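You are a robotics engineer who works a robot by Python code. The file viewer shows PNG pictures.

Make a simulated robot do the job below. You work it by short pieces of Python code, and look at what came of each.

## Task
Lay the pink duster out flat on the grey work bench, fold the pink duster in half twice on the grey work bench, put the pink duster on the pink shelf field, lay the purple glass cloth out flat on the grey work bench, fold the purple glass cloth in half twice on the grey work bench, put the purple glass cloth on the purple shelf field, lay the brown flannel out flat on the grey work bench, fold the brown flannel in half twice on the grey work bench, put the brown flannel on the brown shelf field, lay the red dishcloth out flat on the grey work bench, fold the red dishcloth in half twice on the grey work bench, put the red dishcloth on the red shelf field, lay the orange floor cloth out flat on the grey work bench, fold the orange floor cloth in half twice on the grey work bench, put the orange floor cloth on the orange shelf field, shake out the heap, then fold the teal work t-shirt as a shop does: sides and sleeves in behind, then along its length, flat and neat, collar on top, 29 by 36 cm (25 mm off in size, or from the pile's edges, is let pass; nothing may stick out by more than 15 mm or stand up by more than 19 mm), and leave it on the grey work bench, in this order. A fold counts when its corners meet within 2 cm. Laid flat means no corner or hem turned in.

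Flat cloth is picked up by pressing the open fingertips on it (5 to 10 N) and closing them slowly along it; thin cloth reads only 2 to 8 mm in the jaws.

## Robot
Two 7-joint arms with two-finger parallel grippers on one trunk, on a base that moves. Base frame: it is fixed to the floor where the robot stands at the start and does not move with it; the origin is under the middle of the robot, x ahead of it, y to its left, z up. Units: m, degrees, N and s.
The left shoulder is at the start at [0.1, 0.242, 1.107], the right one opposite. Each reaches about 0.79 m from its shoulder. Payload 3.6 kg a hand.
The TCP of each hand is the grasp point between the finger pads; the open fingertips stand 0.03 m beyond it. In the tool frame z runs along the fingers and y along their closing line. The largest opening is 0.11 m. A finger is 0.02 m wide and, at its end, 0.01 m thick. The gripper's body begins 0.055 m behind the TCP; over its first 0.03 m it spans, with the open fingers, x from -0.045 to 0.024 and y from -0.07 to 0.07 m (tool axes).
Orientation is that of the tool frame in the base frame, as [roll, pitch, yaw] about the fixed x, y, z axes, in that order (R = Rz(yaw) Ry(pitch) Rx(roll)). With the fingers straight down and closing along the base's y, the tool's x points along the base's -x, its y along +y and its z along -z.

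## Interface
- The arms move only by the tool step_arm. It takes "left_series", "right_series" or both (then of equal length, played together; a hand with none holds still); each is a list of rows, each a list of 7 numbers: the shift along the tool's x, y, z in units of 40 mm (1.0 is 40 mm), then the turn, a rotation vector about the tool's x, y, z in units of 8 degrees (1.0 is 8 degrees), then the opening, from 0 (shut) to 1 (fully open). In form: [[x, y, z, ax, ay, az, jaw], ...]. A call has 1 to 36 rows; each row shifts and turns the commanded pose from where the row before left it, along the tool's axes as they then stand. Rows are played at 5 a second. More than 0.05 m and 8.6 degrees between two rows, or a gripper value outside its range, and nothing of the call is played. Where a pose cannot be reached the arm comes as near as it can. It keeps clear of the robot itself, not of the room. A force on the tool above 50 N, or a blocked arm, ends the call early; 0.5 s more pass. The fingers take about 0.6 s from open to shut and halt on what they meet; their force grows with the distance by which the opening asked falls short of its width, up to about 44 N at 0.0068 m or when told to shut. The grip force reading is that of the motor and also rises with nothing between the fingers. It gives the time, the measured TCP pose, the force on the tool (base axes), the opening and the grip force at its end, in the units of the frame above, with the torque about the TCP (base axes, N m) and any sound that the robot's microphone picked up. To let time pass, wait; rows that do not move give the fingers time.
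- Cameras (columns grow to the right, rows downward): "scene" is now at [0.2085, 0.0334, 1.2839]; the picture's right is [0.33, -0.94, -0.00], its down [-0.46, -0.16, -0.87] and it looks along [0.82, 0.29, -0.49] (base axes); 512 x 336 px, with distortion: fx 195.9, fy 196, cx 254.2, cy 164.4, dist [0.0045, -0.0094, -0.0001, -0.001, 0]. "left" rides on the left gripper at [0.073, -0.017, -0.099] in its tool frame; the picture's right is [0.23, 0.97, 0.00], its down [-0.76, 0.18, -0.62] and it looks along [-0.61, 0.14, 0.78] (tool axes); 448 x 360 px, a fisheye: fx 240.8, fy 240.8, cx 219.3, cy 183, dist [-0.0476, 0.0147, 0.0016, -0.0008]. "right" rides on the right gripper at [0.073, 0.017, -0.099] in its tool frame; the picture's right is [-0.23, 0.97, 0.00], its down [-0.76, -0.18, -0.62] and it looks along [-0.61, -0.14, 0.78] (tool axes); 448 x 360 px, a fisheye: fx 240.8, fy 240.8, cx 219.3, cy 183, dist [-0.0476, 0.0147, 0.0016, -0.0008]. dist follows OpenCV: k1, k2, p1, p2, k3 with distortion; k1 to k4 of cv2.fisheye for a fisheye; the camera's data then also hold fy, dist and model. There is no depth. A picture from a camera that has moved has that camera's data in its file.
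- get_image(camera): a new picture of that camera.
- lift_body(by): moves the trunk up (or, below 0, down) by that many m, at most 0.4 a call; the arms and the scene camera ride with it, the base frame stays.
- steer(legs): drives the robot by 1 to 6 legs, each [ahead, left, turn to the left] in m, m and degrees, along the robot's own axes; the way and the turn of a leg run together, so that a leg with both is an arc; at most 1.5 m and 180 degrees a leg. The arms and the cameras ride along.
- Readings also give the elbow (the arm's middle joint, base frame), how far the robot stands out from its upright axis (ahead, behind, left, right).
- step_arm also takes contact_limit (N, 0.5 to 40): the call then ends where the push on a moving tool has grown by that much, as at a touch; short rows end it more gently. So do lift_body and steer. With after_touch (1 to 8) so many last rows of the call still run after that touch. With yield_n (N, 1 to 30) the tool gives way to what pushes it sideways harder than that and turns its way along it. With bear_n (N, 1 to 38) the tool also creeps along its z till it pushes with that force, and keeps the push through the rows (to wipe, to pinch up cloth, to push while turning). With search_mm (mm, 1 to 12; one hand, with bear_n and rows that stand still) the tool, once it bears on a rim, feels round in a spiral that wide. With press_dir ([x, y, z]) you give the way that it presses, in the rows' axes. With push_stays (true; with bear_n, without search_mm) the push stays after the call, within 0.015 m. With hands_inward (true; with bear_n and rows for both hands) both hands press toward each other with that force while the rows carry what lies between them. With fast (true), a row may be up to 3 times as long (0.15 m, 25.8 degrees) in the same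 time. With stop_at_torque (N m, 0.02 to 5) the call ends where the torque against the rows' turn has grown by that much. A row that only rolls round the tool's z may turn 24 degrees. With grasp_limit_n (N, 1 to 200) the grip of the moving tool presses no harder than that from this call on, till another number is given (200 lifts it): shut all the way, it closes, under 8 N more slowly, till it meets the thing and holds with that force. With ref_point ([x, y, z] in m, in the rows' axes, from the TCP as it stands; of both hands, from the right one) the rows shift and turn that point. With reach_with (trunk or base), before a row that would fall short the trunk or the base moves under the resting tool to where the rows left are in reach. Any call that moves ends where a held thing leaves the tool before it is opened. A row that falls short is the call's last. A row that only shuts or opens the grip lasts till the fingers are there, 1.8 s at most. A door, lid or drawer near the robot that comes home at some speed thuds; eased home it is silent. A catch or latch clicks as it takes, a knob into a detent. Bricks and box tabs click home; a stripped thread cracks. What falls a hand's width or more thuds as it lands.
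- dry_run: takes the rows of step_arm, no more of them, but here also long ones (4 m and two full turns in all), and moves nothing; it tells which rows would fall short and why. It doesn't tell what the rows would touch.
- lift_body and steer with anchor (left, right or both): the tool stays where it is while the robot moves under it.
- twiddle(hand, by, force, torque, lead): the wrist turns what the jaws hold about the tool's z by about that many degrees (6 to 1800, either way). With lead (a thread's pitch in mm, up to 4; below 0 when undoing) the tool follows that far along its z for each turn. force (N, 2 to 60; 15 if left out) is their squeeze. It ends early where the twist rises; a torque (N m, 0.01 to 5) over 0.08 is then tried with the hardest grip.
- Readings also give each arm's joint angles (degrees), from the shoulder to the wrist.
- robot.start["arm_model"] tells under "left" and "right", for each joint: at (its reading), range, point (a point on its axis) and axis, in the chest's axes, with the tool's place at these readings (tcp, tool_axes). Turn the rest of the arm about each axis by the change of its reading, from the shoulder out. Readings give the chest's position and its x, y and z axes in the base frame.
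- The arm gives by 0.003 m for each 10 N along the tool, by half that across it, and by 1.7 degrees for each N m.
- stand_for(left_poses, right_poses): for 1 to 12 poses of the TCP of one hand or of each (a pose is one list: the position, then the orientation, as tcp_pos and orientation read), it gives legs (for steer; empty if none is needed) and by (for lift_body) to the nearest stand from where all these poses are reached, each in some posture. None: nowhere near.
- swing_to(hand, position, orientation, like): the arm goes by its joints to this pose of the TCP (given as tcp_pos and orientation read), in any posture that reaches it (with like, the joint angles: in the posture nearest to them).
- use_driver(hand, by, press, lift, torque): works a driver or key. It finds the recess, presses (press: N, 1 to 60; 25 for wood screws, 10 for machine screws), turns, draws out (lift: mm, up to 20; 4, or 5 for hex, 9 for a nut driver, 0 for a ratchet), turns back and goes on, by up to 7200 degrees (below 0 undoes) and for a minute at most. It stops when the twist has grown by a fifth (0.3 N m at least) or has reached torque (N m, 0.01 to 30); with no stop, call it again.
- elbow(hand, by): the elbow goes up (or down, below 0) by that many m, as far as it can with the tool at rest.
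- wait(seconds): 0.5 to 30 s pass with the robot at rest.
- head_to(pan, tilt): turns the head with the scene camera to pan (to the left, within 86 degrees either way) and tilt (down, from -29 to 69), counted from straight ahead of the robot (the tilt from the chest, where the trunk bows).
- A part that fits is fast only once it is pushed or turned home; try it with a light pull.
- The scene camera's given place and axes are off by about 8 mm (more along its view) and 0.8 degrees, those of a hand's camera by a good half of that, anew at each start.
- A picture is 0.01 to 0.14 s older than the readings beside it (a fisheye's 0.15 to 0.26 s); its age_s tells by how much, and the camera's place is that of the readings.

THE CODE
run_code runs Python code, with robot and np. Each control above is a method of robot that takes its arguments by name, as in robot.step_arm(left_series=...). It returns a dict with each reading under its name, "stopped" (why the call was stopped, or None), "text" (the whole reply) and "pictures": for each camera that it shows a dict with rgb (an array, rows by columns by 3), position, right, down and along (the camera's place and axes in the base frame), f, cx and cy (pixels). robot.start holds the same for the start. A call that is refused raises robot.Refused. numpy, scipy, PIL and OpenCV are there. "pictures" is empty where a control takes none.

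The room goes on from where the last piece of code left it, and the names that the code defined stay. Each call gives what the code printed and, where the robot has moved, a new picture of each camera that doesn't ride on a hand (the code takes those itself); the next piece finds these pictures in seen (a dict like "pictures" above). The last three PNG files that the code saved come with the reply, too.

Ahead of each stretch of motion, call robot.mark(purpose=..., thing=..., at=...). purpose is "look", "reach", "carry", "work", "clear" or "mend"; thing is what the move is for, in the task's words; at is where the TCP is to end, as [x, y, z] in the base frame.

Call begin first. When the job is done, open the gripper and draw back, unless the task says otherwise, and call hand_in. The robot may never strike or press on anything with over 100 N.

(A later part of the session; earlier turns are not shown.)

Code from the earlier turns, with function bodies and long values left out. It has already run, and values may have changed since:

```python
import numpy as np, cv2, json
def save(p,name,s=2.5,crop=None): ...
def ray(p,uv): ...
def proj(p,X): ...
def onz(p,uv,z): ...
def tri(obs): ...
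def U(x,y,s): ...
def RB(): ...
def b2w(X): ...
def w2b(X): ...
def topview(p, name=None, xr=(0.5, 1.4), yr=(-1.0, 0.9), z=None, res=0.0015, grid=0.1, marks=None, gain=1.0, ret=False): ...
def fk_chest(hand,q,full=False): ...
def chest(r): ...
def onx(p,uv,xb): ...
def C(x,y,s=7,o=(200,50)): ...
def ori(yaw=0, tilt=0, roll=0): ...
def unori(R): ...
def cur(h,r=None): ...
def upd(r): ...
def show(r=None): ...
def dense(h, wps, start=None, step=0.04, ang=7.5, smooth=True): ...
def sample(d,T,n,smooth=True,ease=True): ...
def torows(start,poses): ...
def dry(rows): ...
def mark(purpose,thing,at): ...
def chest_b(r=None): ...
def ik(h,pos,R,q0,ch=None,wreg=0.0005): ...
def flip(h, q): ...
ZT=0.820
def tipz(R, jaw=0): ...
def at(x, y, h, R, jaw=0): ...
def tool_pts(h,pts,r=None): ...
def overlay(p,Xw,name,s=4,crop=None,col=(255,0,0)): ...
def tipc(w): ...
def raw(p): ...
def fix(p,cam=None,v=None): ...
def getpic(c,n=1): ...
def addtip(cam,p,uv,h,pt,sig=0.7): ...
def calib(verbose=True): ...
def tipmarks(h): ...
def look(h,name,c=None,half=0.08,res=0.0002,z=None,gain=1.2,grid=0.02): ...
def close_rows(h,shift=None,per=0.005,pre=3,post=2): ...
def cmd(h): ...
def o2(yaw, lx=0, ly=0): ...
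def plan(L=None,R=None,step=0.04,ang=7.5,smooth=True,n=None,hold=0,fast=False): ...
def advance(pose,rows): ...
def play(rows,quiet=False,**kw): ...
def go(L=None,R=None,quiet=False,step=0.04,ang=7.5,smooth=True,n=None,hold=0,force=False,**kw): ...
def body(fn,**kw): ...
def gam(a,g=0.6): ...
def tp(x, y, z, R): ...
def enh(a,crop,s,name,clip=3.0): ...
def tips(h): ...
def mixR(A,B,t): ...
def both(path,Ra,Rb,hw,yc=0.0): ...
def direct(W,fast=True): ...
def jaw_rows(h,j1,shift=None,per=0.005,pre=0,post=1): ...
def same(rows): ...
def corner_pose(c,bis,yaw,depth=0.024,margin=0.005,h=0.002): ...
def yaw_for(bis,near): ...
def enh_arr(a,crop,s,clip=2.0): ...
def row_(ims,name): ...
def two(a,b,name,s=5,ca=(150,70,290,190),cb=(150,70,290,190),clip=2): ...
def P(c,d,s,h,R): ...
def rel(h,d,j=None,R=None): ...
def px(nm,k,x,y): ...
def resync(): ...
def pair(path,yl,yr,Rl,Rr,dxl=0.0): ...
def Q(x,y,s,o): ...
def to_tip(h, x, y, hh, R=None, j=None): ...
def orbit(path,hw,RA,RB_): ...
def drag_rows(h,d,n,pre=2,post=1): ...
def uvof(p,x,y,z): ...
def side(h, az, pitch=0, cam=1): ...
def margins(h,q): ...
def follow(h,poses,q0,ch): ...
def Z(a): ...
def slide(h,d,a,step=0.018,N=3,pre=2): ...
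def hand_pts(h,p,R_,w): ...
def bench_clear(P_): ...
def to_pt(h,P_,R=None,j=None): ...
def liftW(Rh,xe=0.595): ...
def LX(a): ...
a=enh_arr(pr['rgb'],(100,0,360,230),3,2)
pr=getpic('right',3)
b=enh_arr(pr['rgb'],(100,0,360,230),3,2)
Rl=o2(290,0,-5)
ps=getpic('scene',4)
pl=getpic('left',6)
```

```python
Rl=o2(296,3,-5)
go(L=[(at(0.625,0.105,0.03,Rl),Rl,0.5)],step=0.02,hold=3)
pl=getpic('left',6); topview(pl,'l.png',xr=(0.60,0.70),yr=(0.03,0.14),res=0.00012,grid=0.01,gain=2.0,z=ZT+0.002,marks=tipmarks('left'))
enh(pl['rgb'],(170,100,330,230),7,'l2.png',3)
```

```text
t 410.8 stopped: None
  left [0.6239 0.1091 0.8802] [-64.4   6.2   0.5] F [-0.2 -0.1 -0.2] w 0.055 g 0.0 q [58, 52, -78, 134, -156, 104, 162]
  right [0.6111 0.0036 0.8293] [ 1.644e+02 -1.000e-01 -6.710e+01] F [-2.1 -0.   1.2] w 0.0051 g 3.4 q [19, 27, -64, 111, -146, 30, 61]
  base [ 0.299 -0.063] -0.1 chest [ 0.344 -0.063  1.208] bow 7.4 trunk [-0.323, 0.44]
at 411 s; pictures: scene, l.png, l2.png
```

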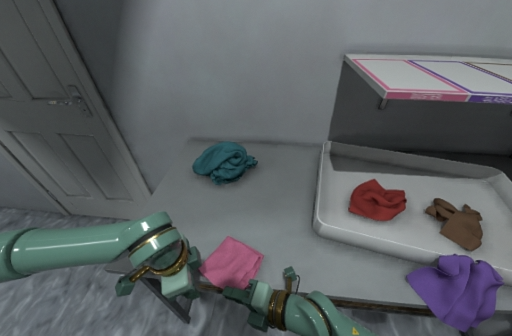

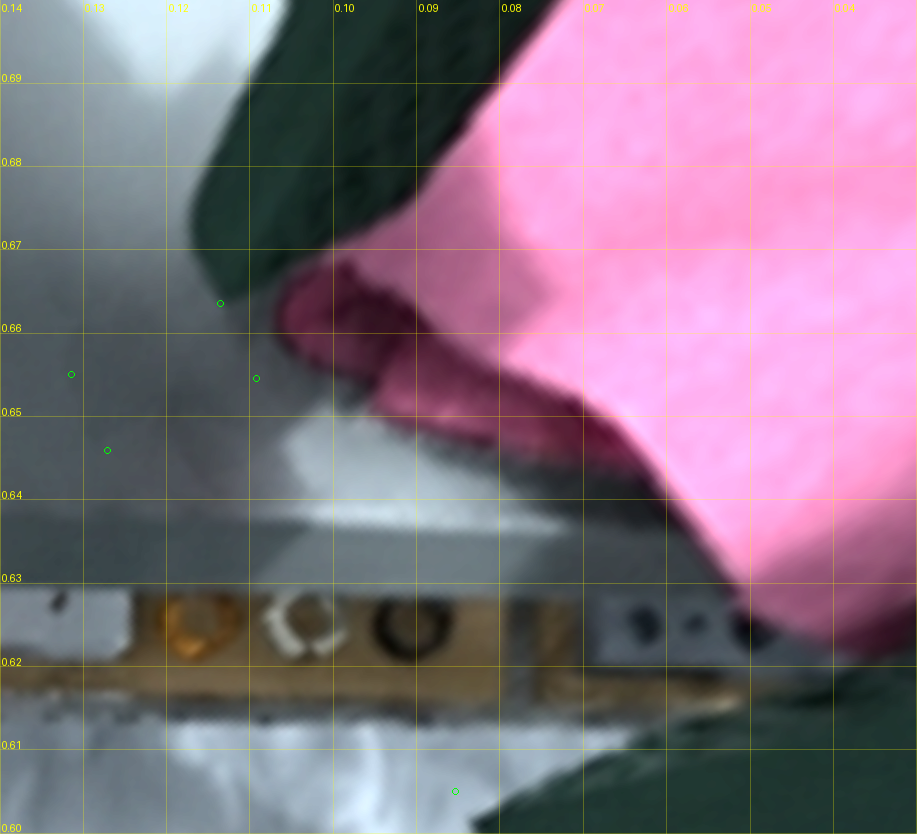

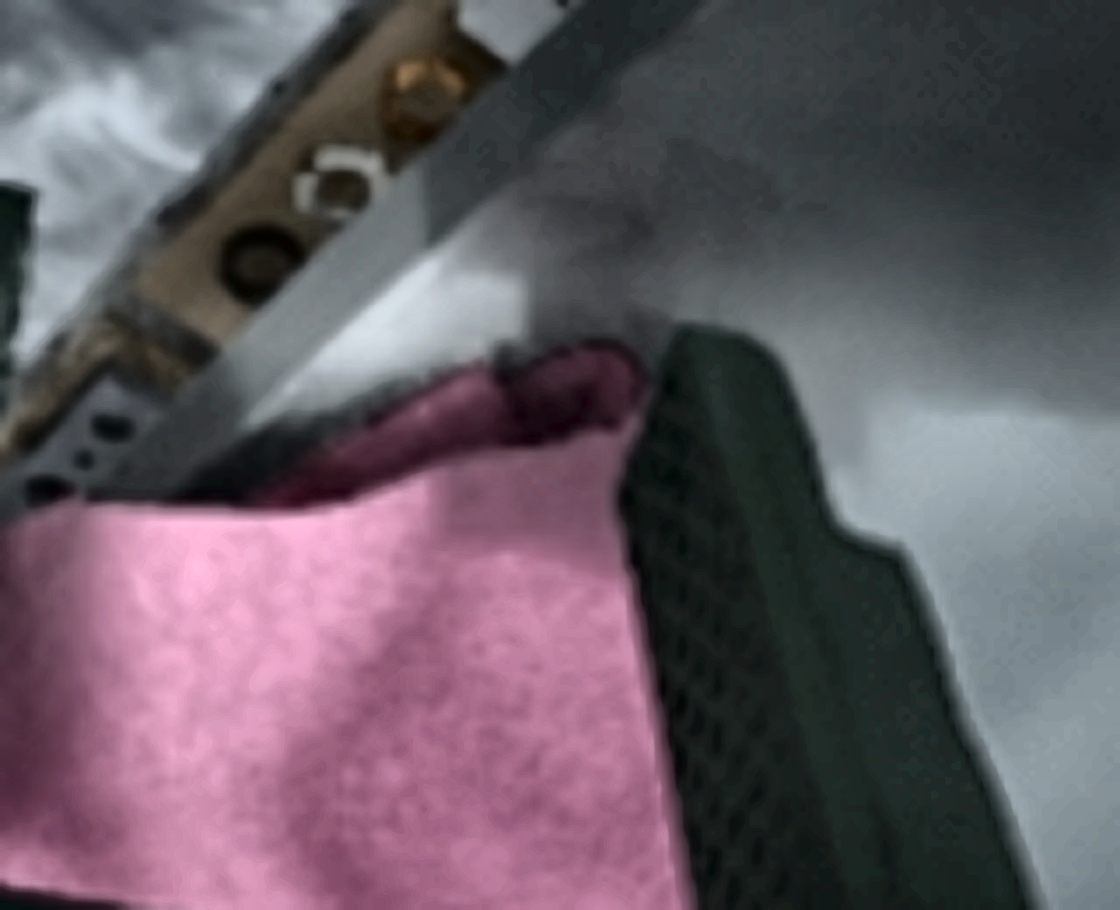

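```python
Rl=o2(257,0,0)
go(L=[(at(0.63,0.093,0.022,o2(270)),o2(270),0.0),(at(0.634,0.09,0.008,Rl),Rl,0.0)],step=0.02,hold=1,quiet=True)
go(L=[to_tip('left',0.641,0.088,0.0045),to_tip('left',0.6485,0.0865,0.0045)],step=0.008,quiet=True)
play({'left':[[0,0,0,0,0,0,0]]*4},bear_n=4.5,push_stays=True)
pr=getpic('right',3); a=enh_arr(pr['rgb'],(100,0,360,230),3,2)
go(R=[rel('right',[-0.4*0.017,-0.917*0.017,0],0.0)],step=0.004,hold=2)
pr=getpic('right',3); b=enh_arr(pr['rgb'],(100,0,360,230),3,2); row_([a,b],'r.png')
ps=getpic('scene',4); enh(ps['rgb'],(170,210,310,320),7,'s.png',2.0)
pl=look('left','l.png',c=(0.67,0.06),half=0.08,res=0.0002,z=ZT+0.003,grid=0.01)
```

```text
t 414.3 stopped: None
  left [0.6483 0.0866 0.853 ] [-103.5   -0.3    0.3] F [-0.5  0.8  6.3] w 0.0003 g 33.8 q [69, 42, -91, 123, -151, 102, 127]
  right [0.6108 0.0037 0.8294] [ 1.644e+02 -1.000e-01 -6.710e+01] F [-0.6  0.8  2.2] w 0.0051 g 4.1 q [19, 27, -64, 111, -146, 30, 61]
  base [ 0.299 -0.063] -0.1 chest [ 0.343 -0.063  1.208] bow 7.4 trunk [-0.323, 0.44]
t 415.8 stopped: None
  left [0.6491 0.0867 0.8506] [-103.5   -0.3    0.2] F [-1.1  0.8  3.1] w 0.0003 g 33.9 q [68, 42, -92, 122, -151, 102, 127]
  right [ 0.6046 -0.0126  0.8292] [ 1.643e+02 -1.000e-01 -6.710e+01] F [-0.2 -0.4  0.8] w 0.0051 g 3.9 q [18, 30, -64, 113, -146, 28, 62]
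  base [ 0.299 -0.063] -0.1 chest [ 0.344 -0.064  1.21 ] bow 7.3 trunk [-0.323, 0.44]
at 416 s; pictures: scene, r.png, s.png, l.png
```

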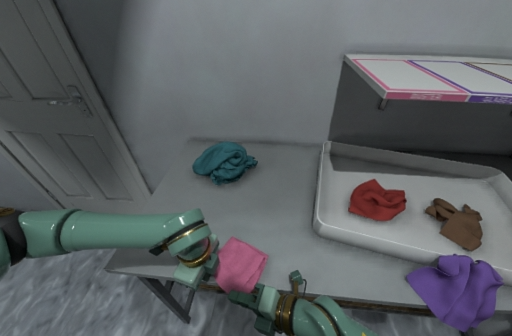

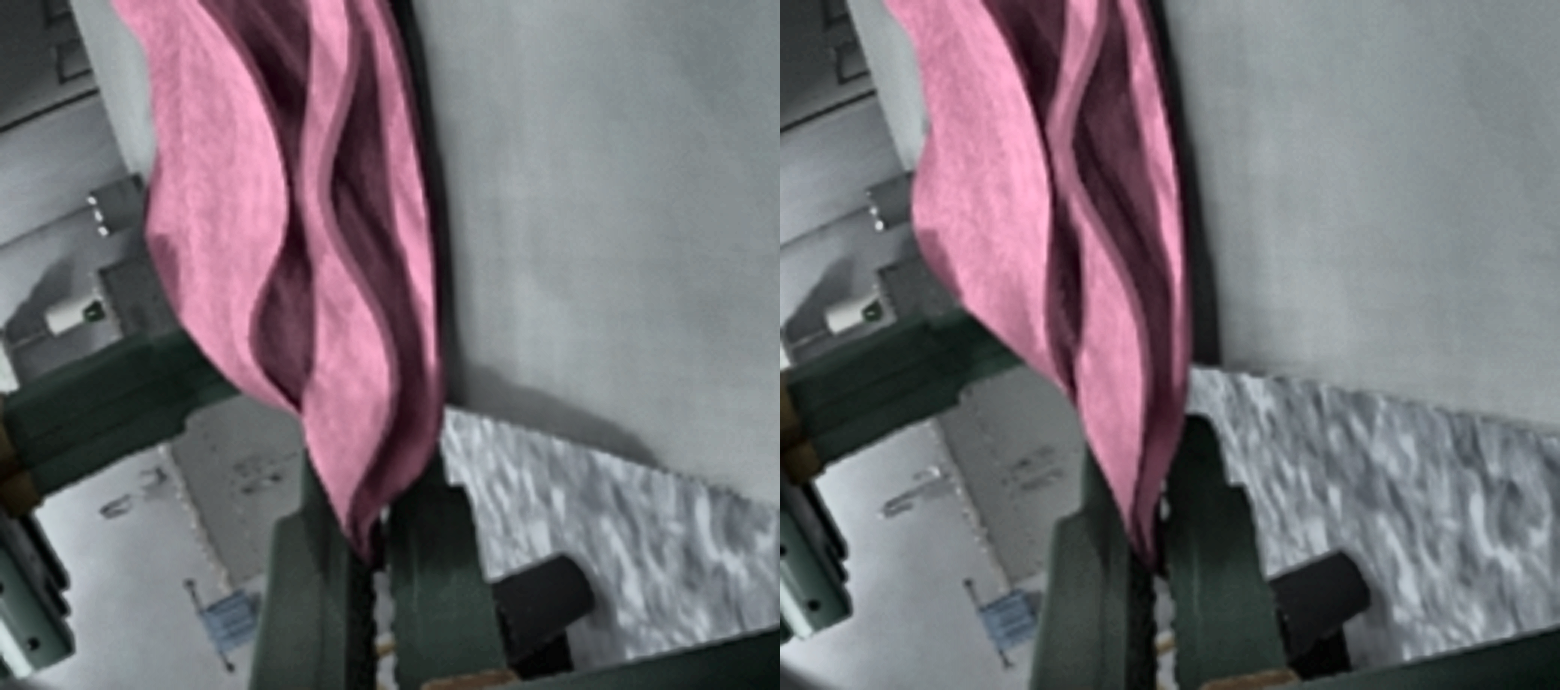

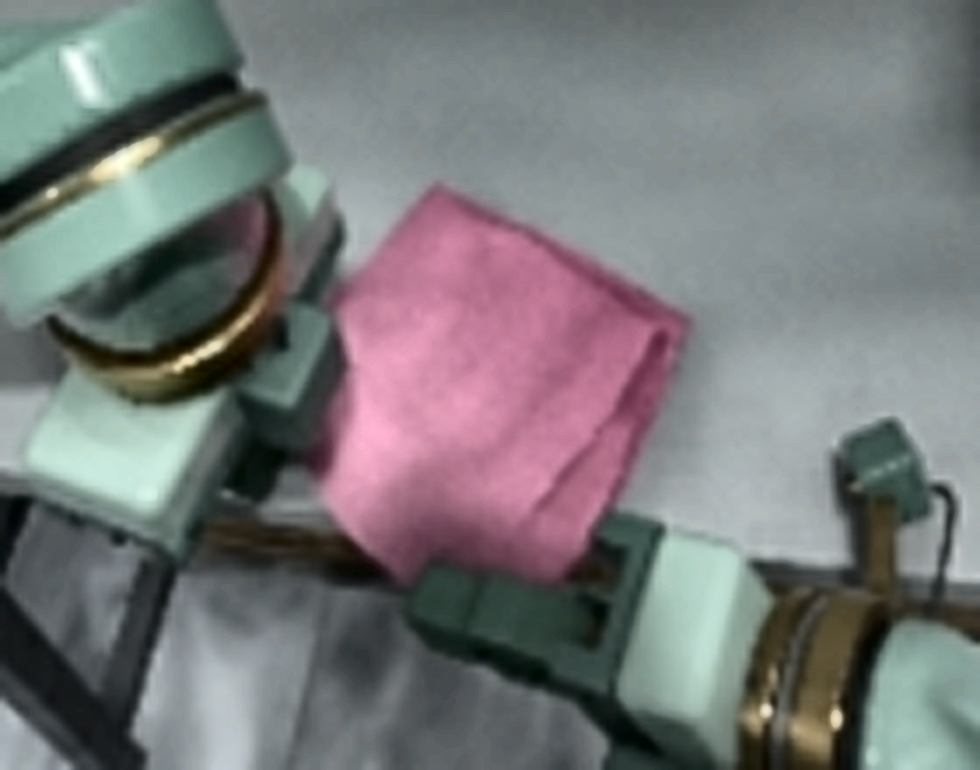

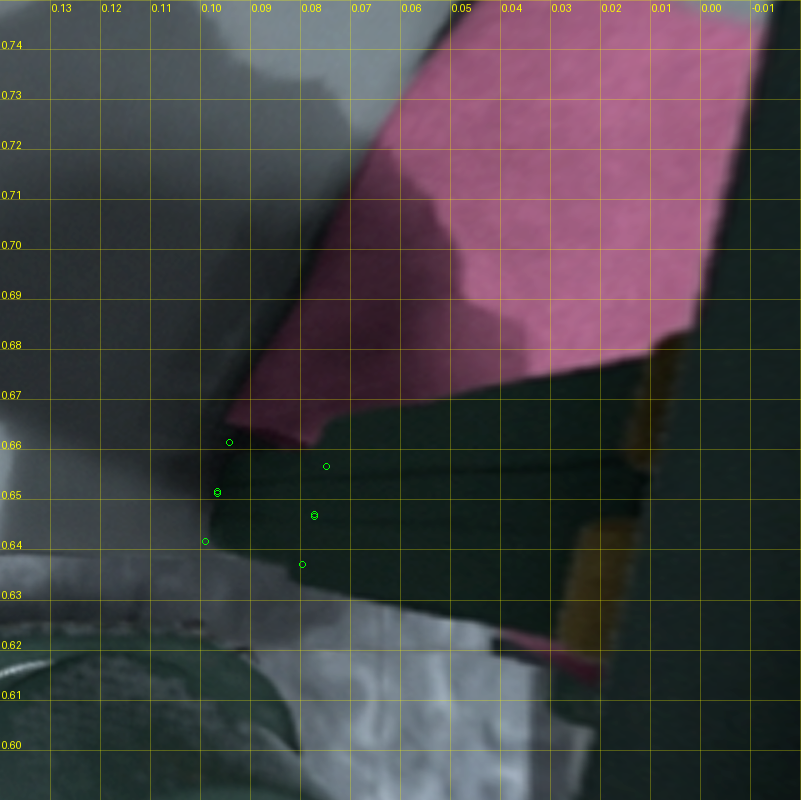

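```python
mark('mend','pink duster',at(0.715,0.0,0.004,o2(155)))
Rr=Z(8)@o2(-270,0,32); Rs=cmd('right')[1]
play({'right':[[0,0,0,0,0,0,0.3]]*2},grasp_limit_n=200,quiet=True)
Rl=o2(160,-6,0); jl=0.05/0.11
Lw=[rel('left',[-0.003,0.003,0.03]),(at(0.69,0.06,0.05,o2(205)),o2(205),0.2),(at(0.715,0.005,0.035,Rl),Rl,jl)]
for yw,lx,ly in((8,-10,35),(12,-15,40),(15,-20,45)):
    Rr=Z(yw)@LX(lx)@o2(-270,0,ly)
    Rw=[rel('right',[-0.025,-0.02,0.003],0.3),(tp(0.572,-0.03,0.86,mixR(Rs,Rr,0.5)),mixR(Rs,Rr,0.5),0.3),(tp(0.585,-0.035,0.868,Rr),Rr,0.25)]
    t=dry(plan(L=Lw,R=Rw)); print(t[:200])
    if 'every row' in t: break
go(L=Lw,R=Rw,hold=2)
ps=getpic('scene',4); enh(ps['rgb'],(170,190,330,330),6,'s.png',2.0)
pl=look('left','l.png',c=(0.68,0.01),half=0.10,res=0.00025,z=ZT+0.005,grid=0.01)
pr=getpic('right',4); enh(pr['rgb'],(60,0,360,230),4,'r.png',2)
```

```text
right hand would fall short: row 7, 8 (row 7: joint 5 at its end (1 is at the shoulder); short by 0.007 m and 6.0 degrees; another posture of the arm reaches the last pose; with reach_with the robot l
every row is in reach
t 420.4 stopped: None
  left [0.7189 0.0049 0.8839] [159.9   5.6   2. ] F [ 0.  -0.4 -0.3] w 0.0495 g 0.1 q [87, 23, -102, 100, -124, 93, 30]
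  right [ 0.5942 -0.0531  0.8897] [90.  38.4 19.3] F [ 0.8  0.3 -0.5] w 0.0279 g 0.0 q [31, 20, -49, 115, -146, 109, 114]
  base [ 0.299 -0.063] -0.1 chest [ 0.344 -0.064  1.21 ] bow 7.4 trunk [-0.323, 0.44]
at 420 s; pictures: scene, s.png, l.png, r.png
```

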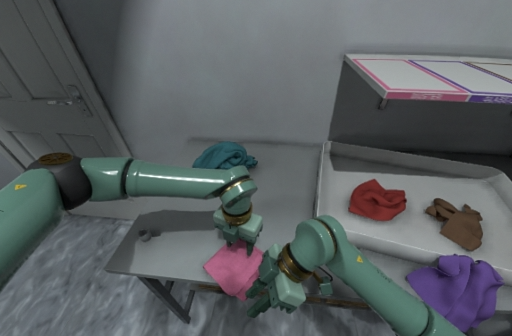

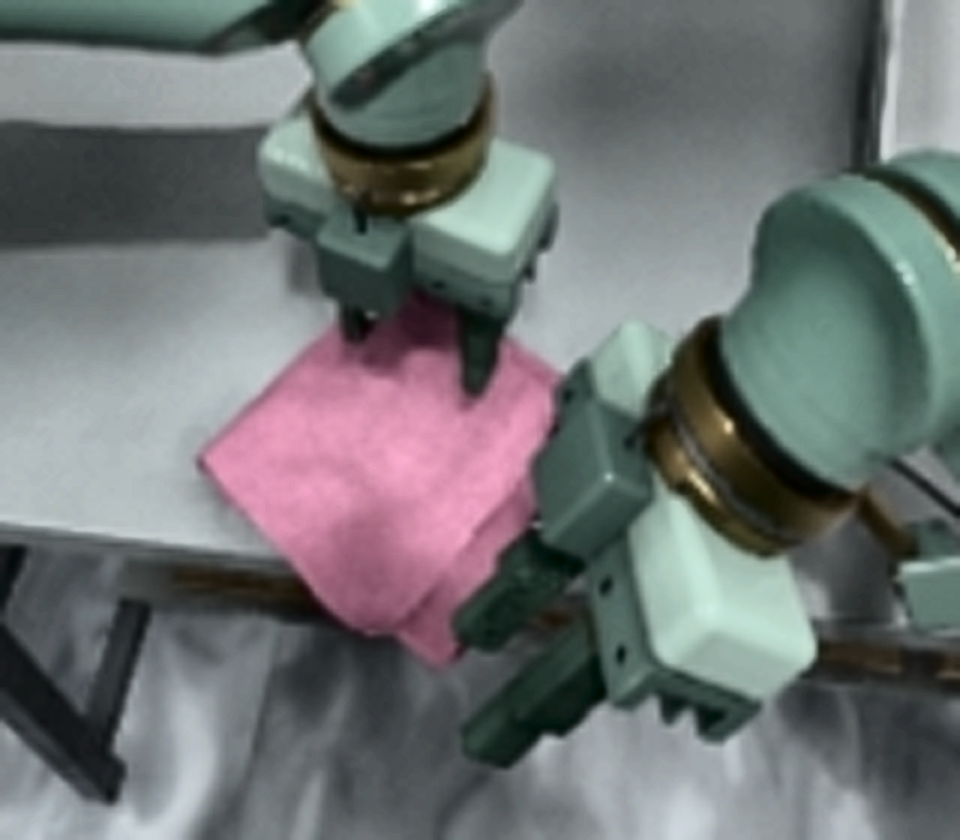

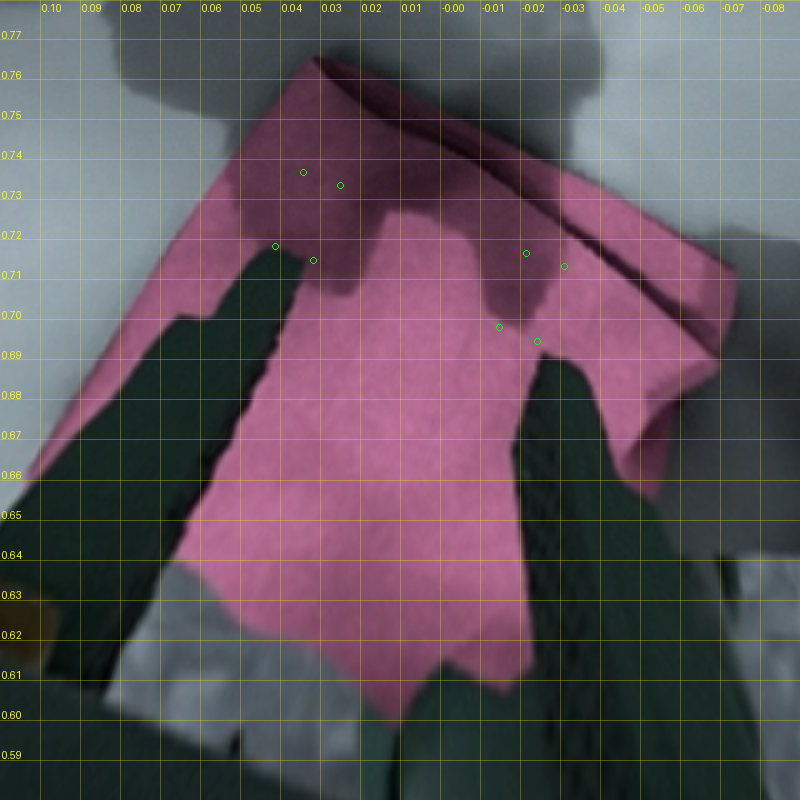

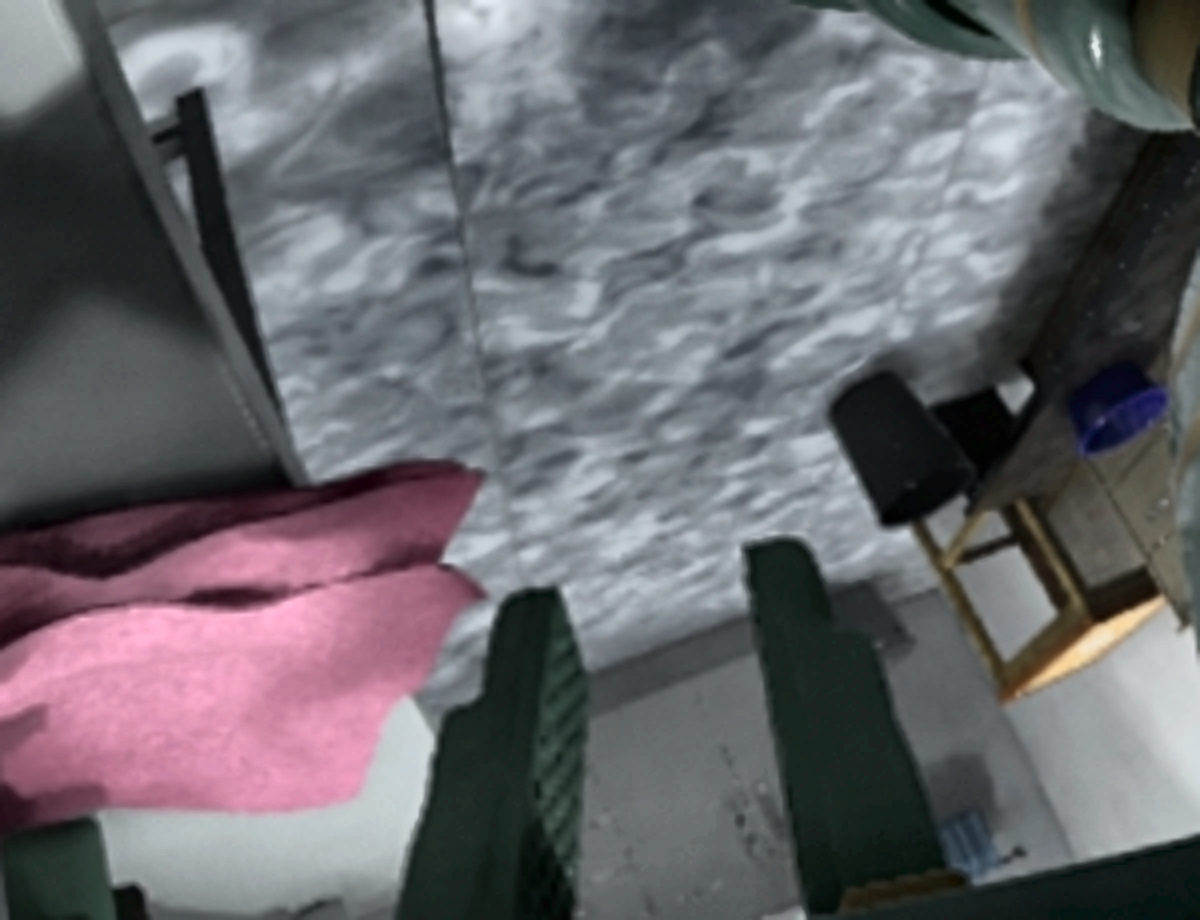

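```python
XA,e=tri([(pl,uvof(pl,0.5975,0.011,ZT+0.005)),(pr,Q(490,598,4,(60,0)))]); XA=w2b(XA); print('A',XA.round(4),e)
XB,e=tri([(pl,uvof(pl,0.6065,-0.017,ZT+0.005)),(pr,Q(486,473,4,(60,0)))]); XB=w2b(XB); print('B',XB.round(4),e)
X,e=tri([(pl,uvof(pl,0.615,-0.001,ZT+0.005)),(pr,Q(442,565,4,(60,0)))]); print('A hinge',w2b(X).round(4),e)
```

```text
A [0.6052 0.0109 0.8322] [1.3967443996706264, 1.6212450909800027]
B [ 0.5981 -0.017   0.82  ] [1.1800801828732461, 1.5712480950050596]
A hinge [ 6.127e-01 -2.000e-04  8.257e-01] [2.178862966356229, 2.573157644859082]
at 420 s; pictures: none, as the robot has not moved
```

```python
Rl=LX(-14)@o2(148,0,-6); jl=0.035/0.11; j=0.025/0.11
dg=np.array([0.97,0.24]); m=XA[:2]+dg*0.008
for yw,lx,ly in((12,3,20),(12,0,25),(14,-4,28),(14,-8,32)):
    Rr=Z(yw)@LX(lx)@o2(-270,0,ly)
    Rw=[to_pt('right',[m[0]-0.002,m[1]-0.01,0.865],Rr,j),to_pt('right',[m[0],m[1]+0.002,0.845],Rr,j)]
    Lw=[to_tip('left',0.73,0.008,0.02,Rl,jl),to_tip('left',0.73,0.008,0.005,Rl,jl)]
    t=dry(plan(L=Lw,R=Rw,step=0.025)); print(yw,lx,ly,t[:200])
    if 'every row' in t: break
go(L=Lw,R=Rw,step=0.025,hold=1)
play({'left':[[0,0,0,0,0,0,jl]]*3},bear_n=5,push_stays=True)
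pr=getpic('right',4); enh(pr['rgb'],(100,40,330,220),5,'r.png',2)
ps=getpic('scene',4); enh(ps['rgb'],(170,190,330,330),6,'s.png',2.0)
```

```text
12 3 20 every row is in reach
t 422.1 stopped: None
  left [0.7365 0.0108 0.8632] [147.9   8.4  12.7] F [-1.   0.3  0.9] w 0.0355 g 0.1 q [83, 24, -100, 89, -113, 88, 6]
  right [0.6155 0.005  0.8724] [103.5  20.   -3.1] F [-0.3 -0.1  0. ] w 0.0255 g 0.1 q [55, 12, -80, 111, -158, 100, 136]
  base [ 0.299 -0.063] -0.1 chest [ 0.344 -0.064  1.21 ] bow 7.4 trunk [-0.323, 0.44]
t 422.9 stopped: None
  left [0.7374 0.0109 0.862 ] [147.9   8.3  12.6] F [0.6 0.8 3.1] w 0.0355 g 0.1 q [83, 24, -100, 89, -114, 88, 7]
  right [0.6154 0.005  0.8724] [103.4  20.   -3.1] F [-0.2 -0.2 -0.4] w 0.0255 g 0.0 q [55, 12, -80, 111, -158, 100, 136]
  base [ 0.299 -0.063] -0.1 chest [ 0.344 -0.064  1.21 ] bow 7.4 trunk [-0.323, 0.44]
at 423 s; pictures: scene, r.png, s.png
```

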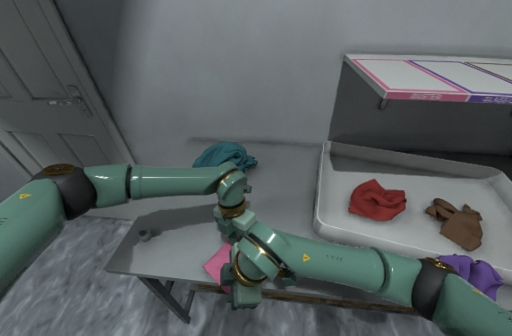

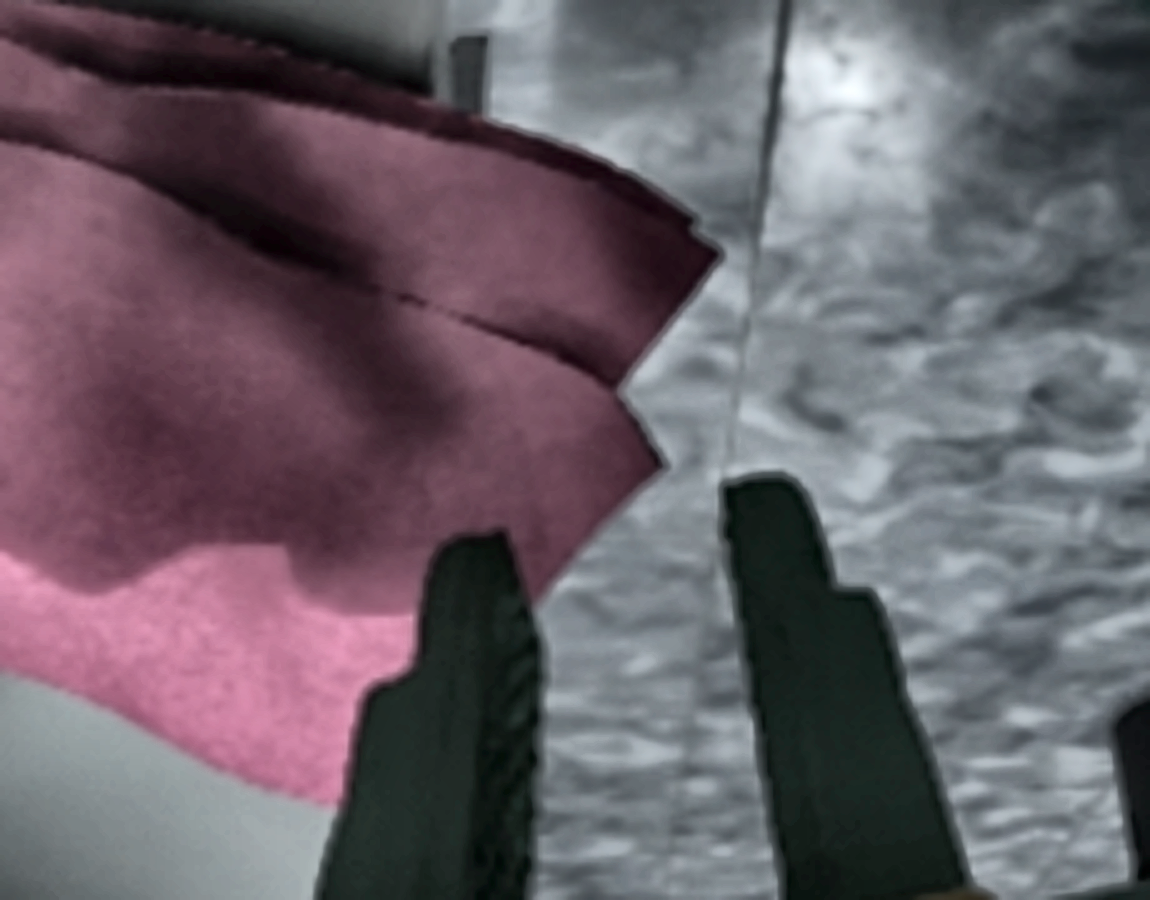

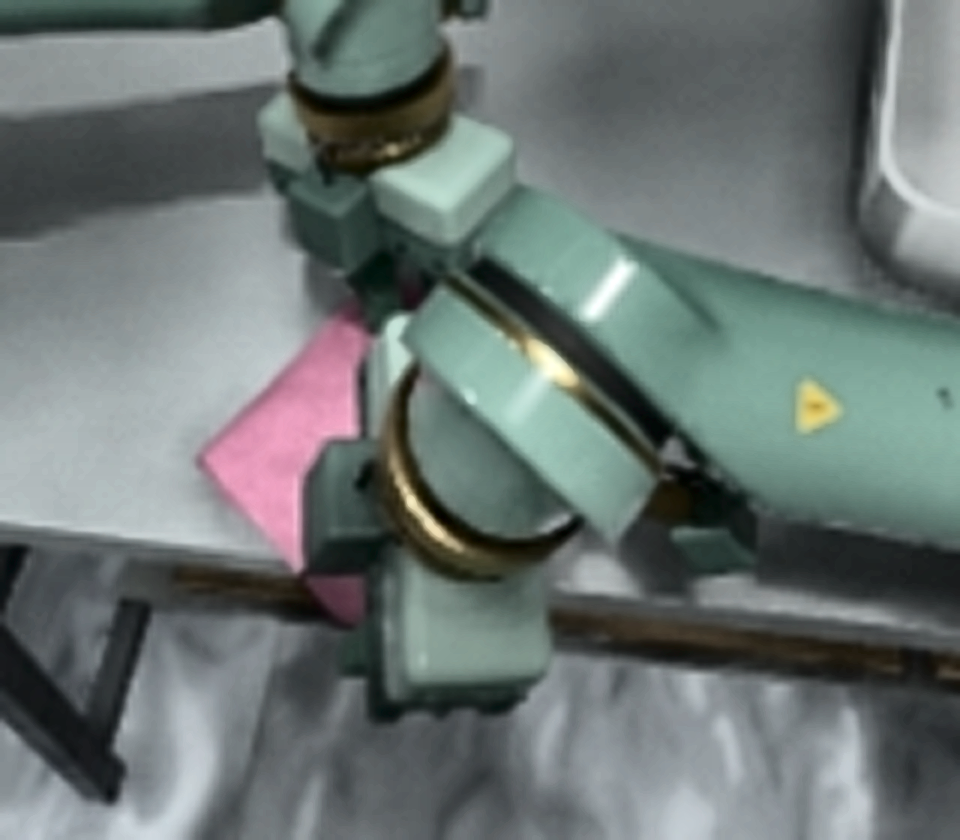

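```python
Rl=ori(148,10)
go(L=[to_tip('left',0.728,0.008,0.004,Rl,jl)],R=[to_pt('right',[m[0]+0.001,m[1]+0.001,0.826])],step=0.015,hold=1)
play({'left':[[0,0,0,0,0,0,jl]]*3},bear_n=6,push_stays=True,quiet=True)
play({'right':close_rows('right',shift=(*(dg*0.009),0),pre=0,post=2,per=0.005)})
pr=getpic('right',4); enh(pr['rgb'],(100,40,330,220),5,'r.png',2)
```

```text
t 423.8 stopped: None
  left [0.7315 0.0049 0.855 ] [147.7   9.7  -0. ] F [-0.4 -0.9  4.9] w 0.0326 g 0.0 q [87, 17, -106, 90, -122, 93, 14]
  right [0.6154 0.004  0.8551] [103.5  20.   -3.1] F [-0.2 -0.4  0.1] w 0.0255 g 0.1 q [55, 13, -82, 110, -157, 96, 138]
  base [ 0.299 -0.063] -0.1 chest [ 0.344 -0.064  1.21 ] bow 7.3 trunk [-0.323, 0.44]
t 426.0 stopped: None
  left [0.7318 0.0045 0.8547] [148.   10.1   0. ] F [ 0.4 -0.2  5.8] w 0.0344 g 1.2 q [87, 17, -106, 89, -121, 93, 14]
  right [0.6228 0.0043 0.8558] [103.4  20.   -3.1] F [ 0.3 -0.5 -0.2] w 0.0014 g 44.2 q [56, 13, -81, 108, -156, 96, 137]
  base [ 0.299 -0.063] -0.1 chest [ 0.344 -0.064  1.21 ] bow 7.3 trunk [-0.323, 0.44]
at 426 s; pictures: scene, r.png
```

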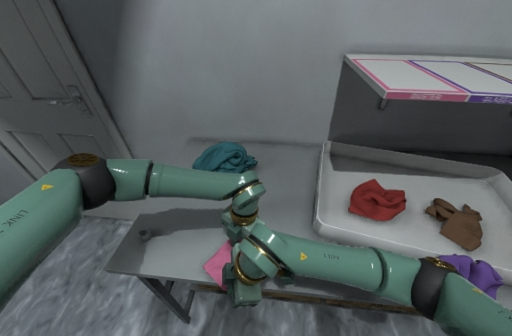

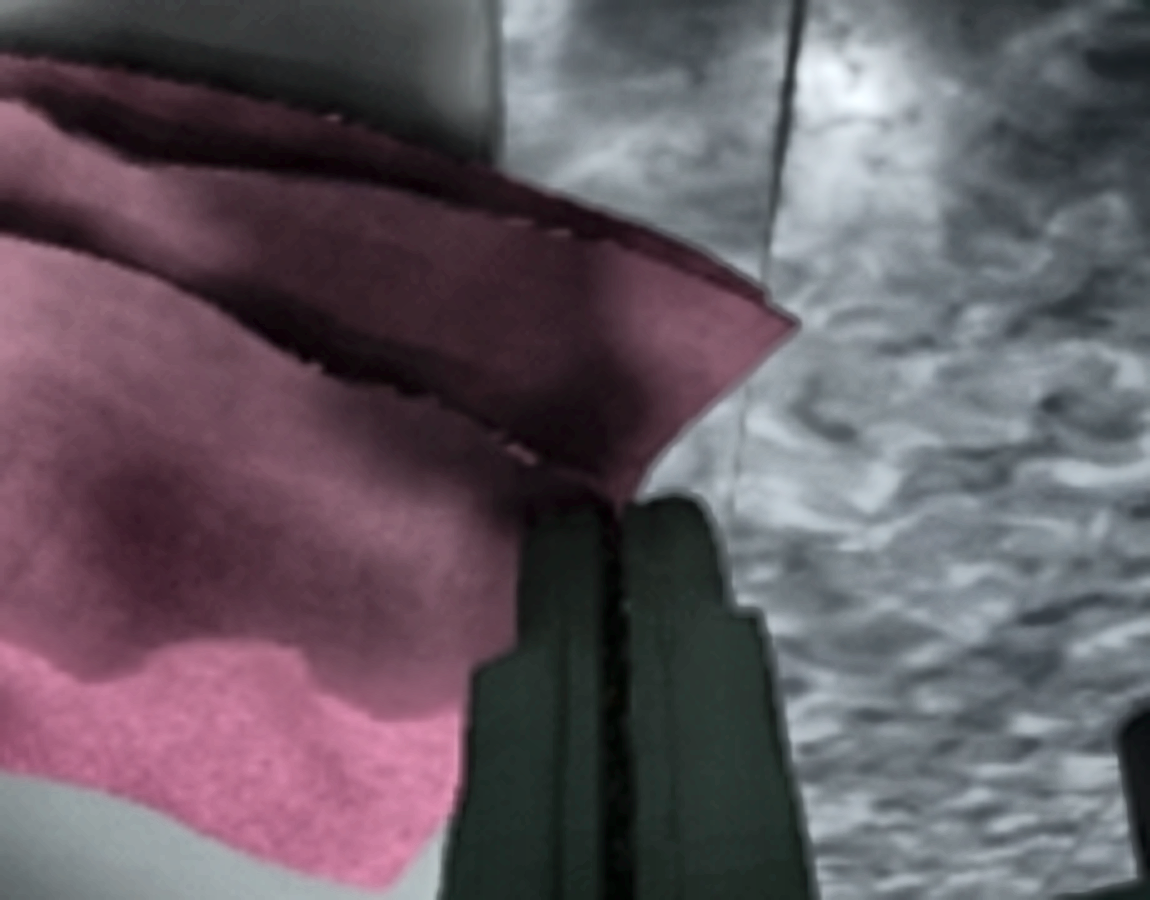

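```python
go(R=[rel('right',[-0.002,-0.006,0.005]),rel('right',[-0.008,-0.024,0.004])],step=0.008,hold=1)
pr=getpic('right',4); enh(pr['rgb'],(100,40,330,220),5,'r.png',2)
pl=look('left','l.png',c=(0.68,0.01),half=0.10,res=0.00025,z=ZT+0.005,grid=0.01)
```

```text
t 427.6 stopped: None
  left [0.7318 0.0045 0.8547] [148.   10.1   0. ] F [-0.3 -1.1  5.5] w 0.0344 g 0.3 q [87, 17, -106, 89, -121, 93, 14]
  right [ 0.615  -0.0197  0.8589] [103.4  20.   -3.1] F [ 0.1  0.1 -0.1] w 0.0013 g 44.1 q [56, 17, -82, 114, -156, 95, 138]
  base [ 0.299 -0.063] -0.1 chest [ 0.344 -0.064  1.21 ] bow 7.3 trunk [-0.323, 0.44]
at 428 s; pictures: scene, r.png, l.png
```

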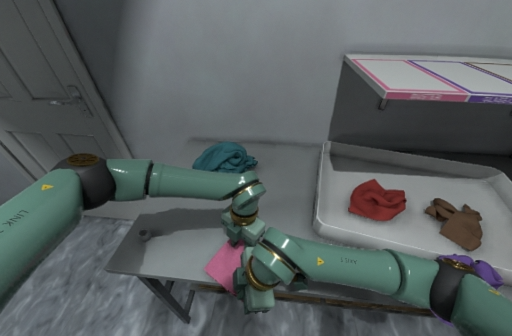

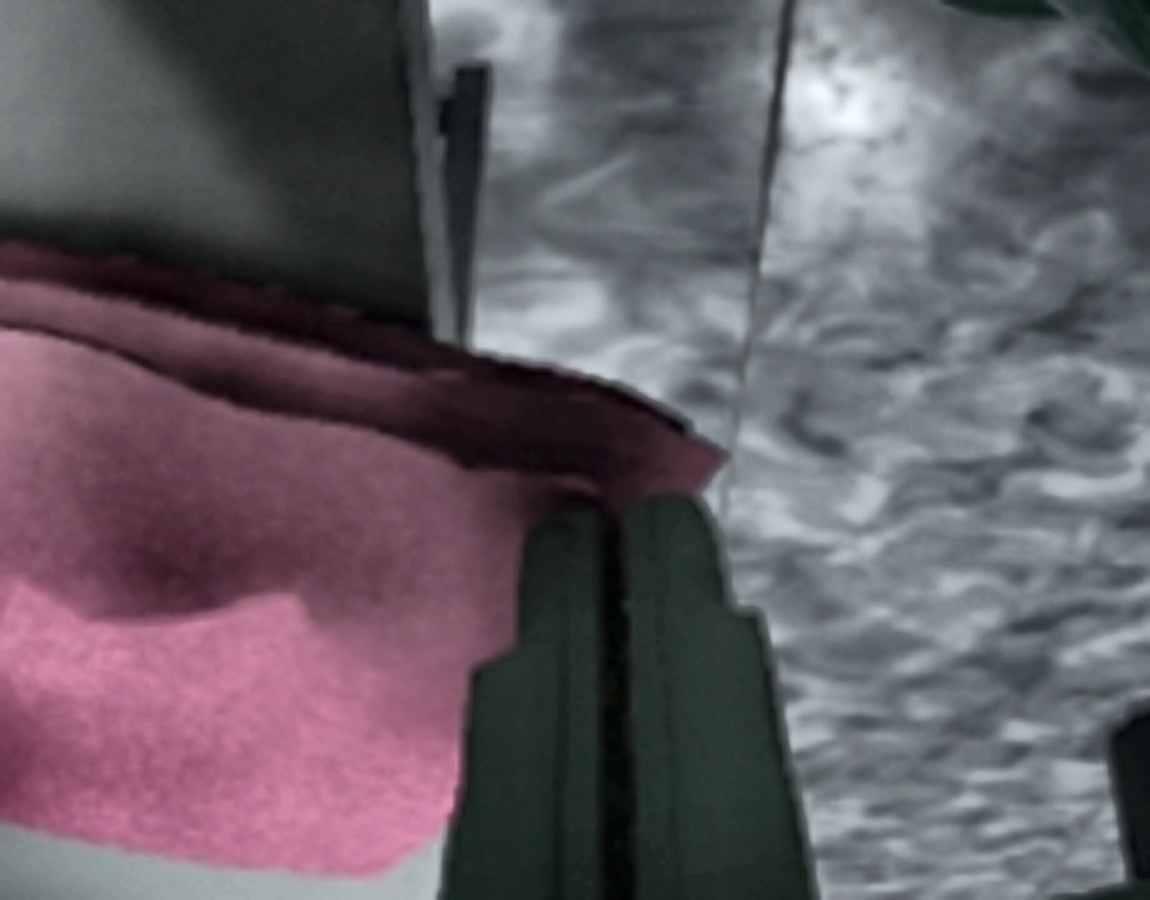

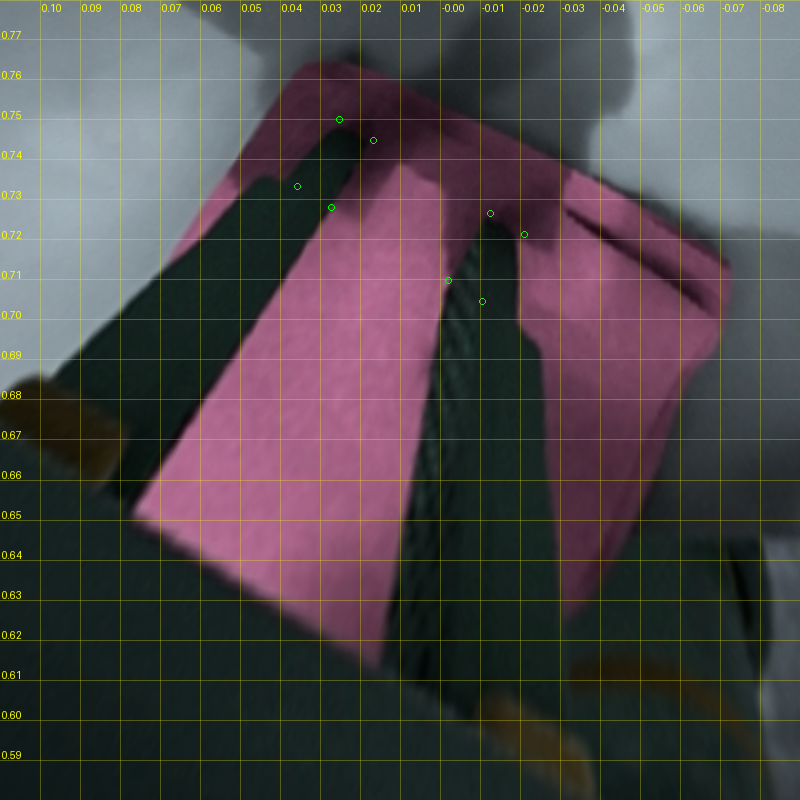

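```python
import time, inspect
show()
```

```text
t 427.6 stopped: None
  left [0.7318 0.0045 0.8547] [148.   10.1   0. ] F [-0.3 -1.1  5.5] w 0.0344 g 0.3 q [87, 17, -106, 89, -121, 93, 14]
  right [ 0.615  -0.0197  0.8589] [103.4  20.   -3.1] F [ 0.1  0.1 -0.1] w 0.0013 g 44.1 q [56, 17, -82, 114, -156, 95, 138]
  base [ 0.299 -0.063] -0.1 chest [ 0.344 -0.064  1.21 ] bow 7.3 trunk [-0.323, 0.44]
at 428 s; pictures: none, as the robot has not moved
```

```python
ps=getpic('scene',3); pl=getpic('left',3); pr=getpic('right',3)
from PIL import Image
def up(p,s=2):
    im=Image.fromarray(p['rgb'].astype(np.uint8)); return im.resize((im.width*s,im.height*s),Image.LANCZOS)
up(ps,3).save('s.png'); up(pl,3).save('l.png'); up(pr,3).save('r.png')
import os
print(os.getcwd())
```

```text
/workdir/runs/start0
at 428 s; pictures: s.png, l.png, r.png
```

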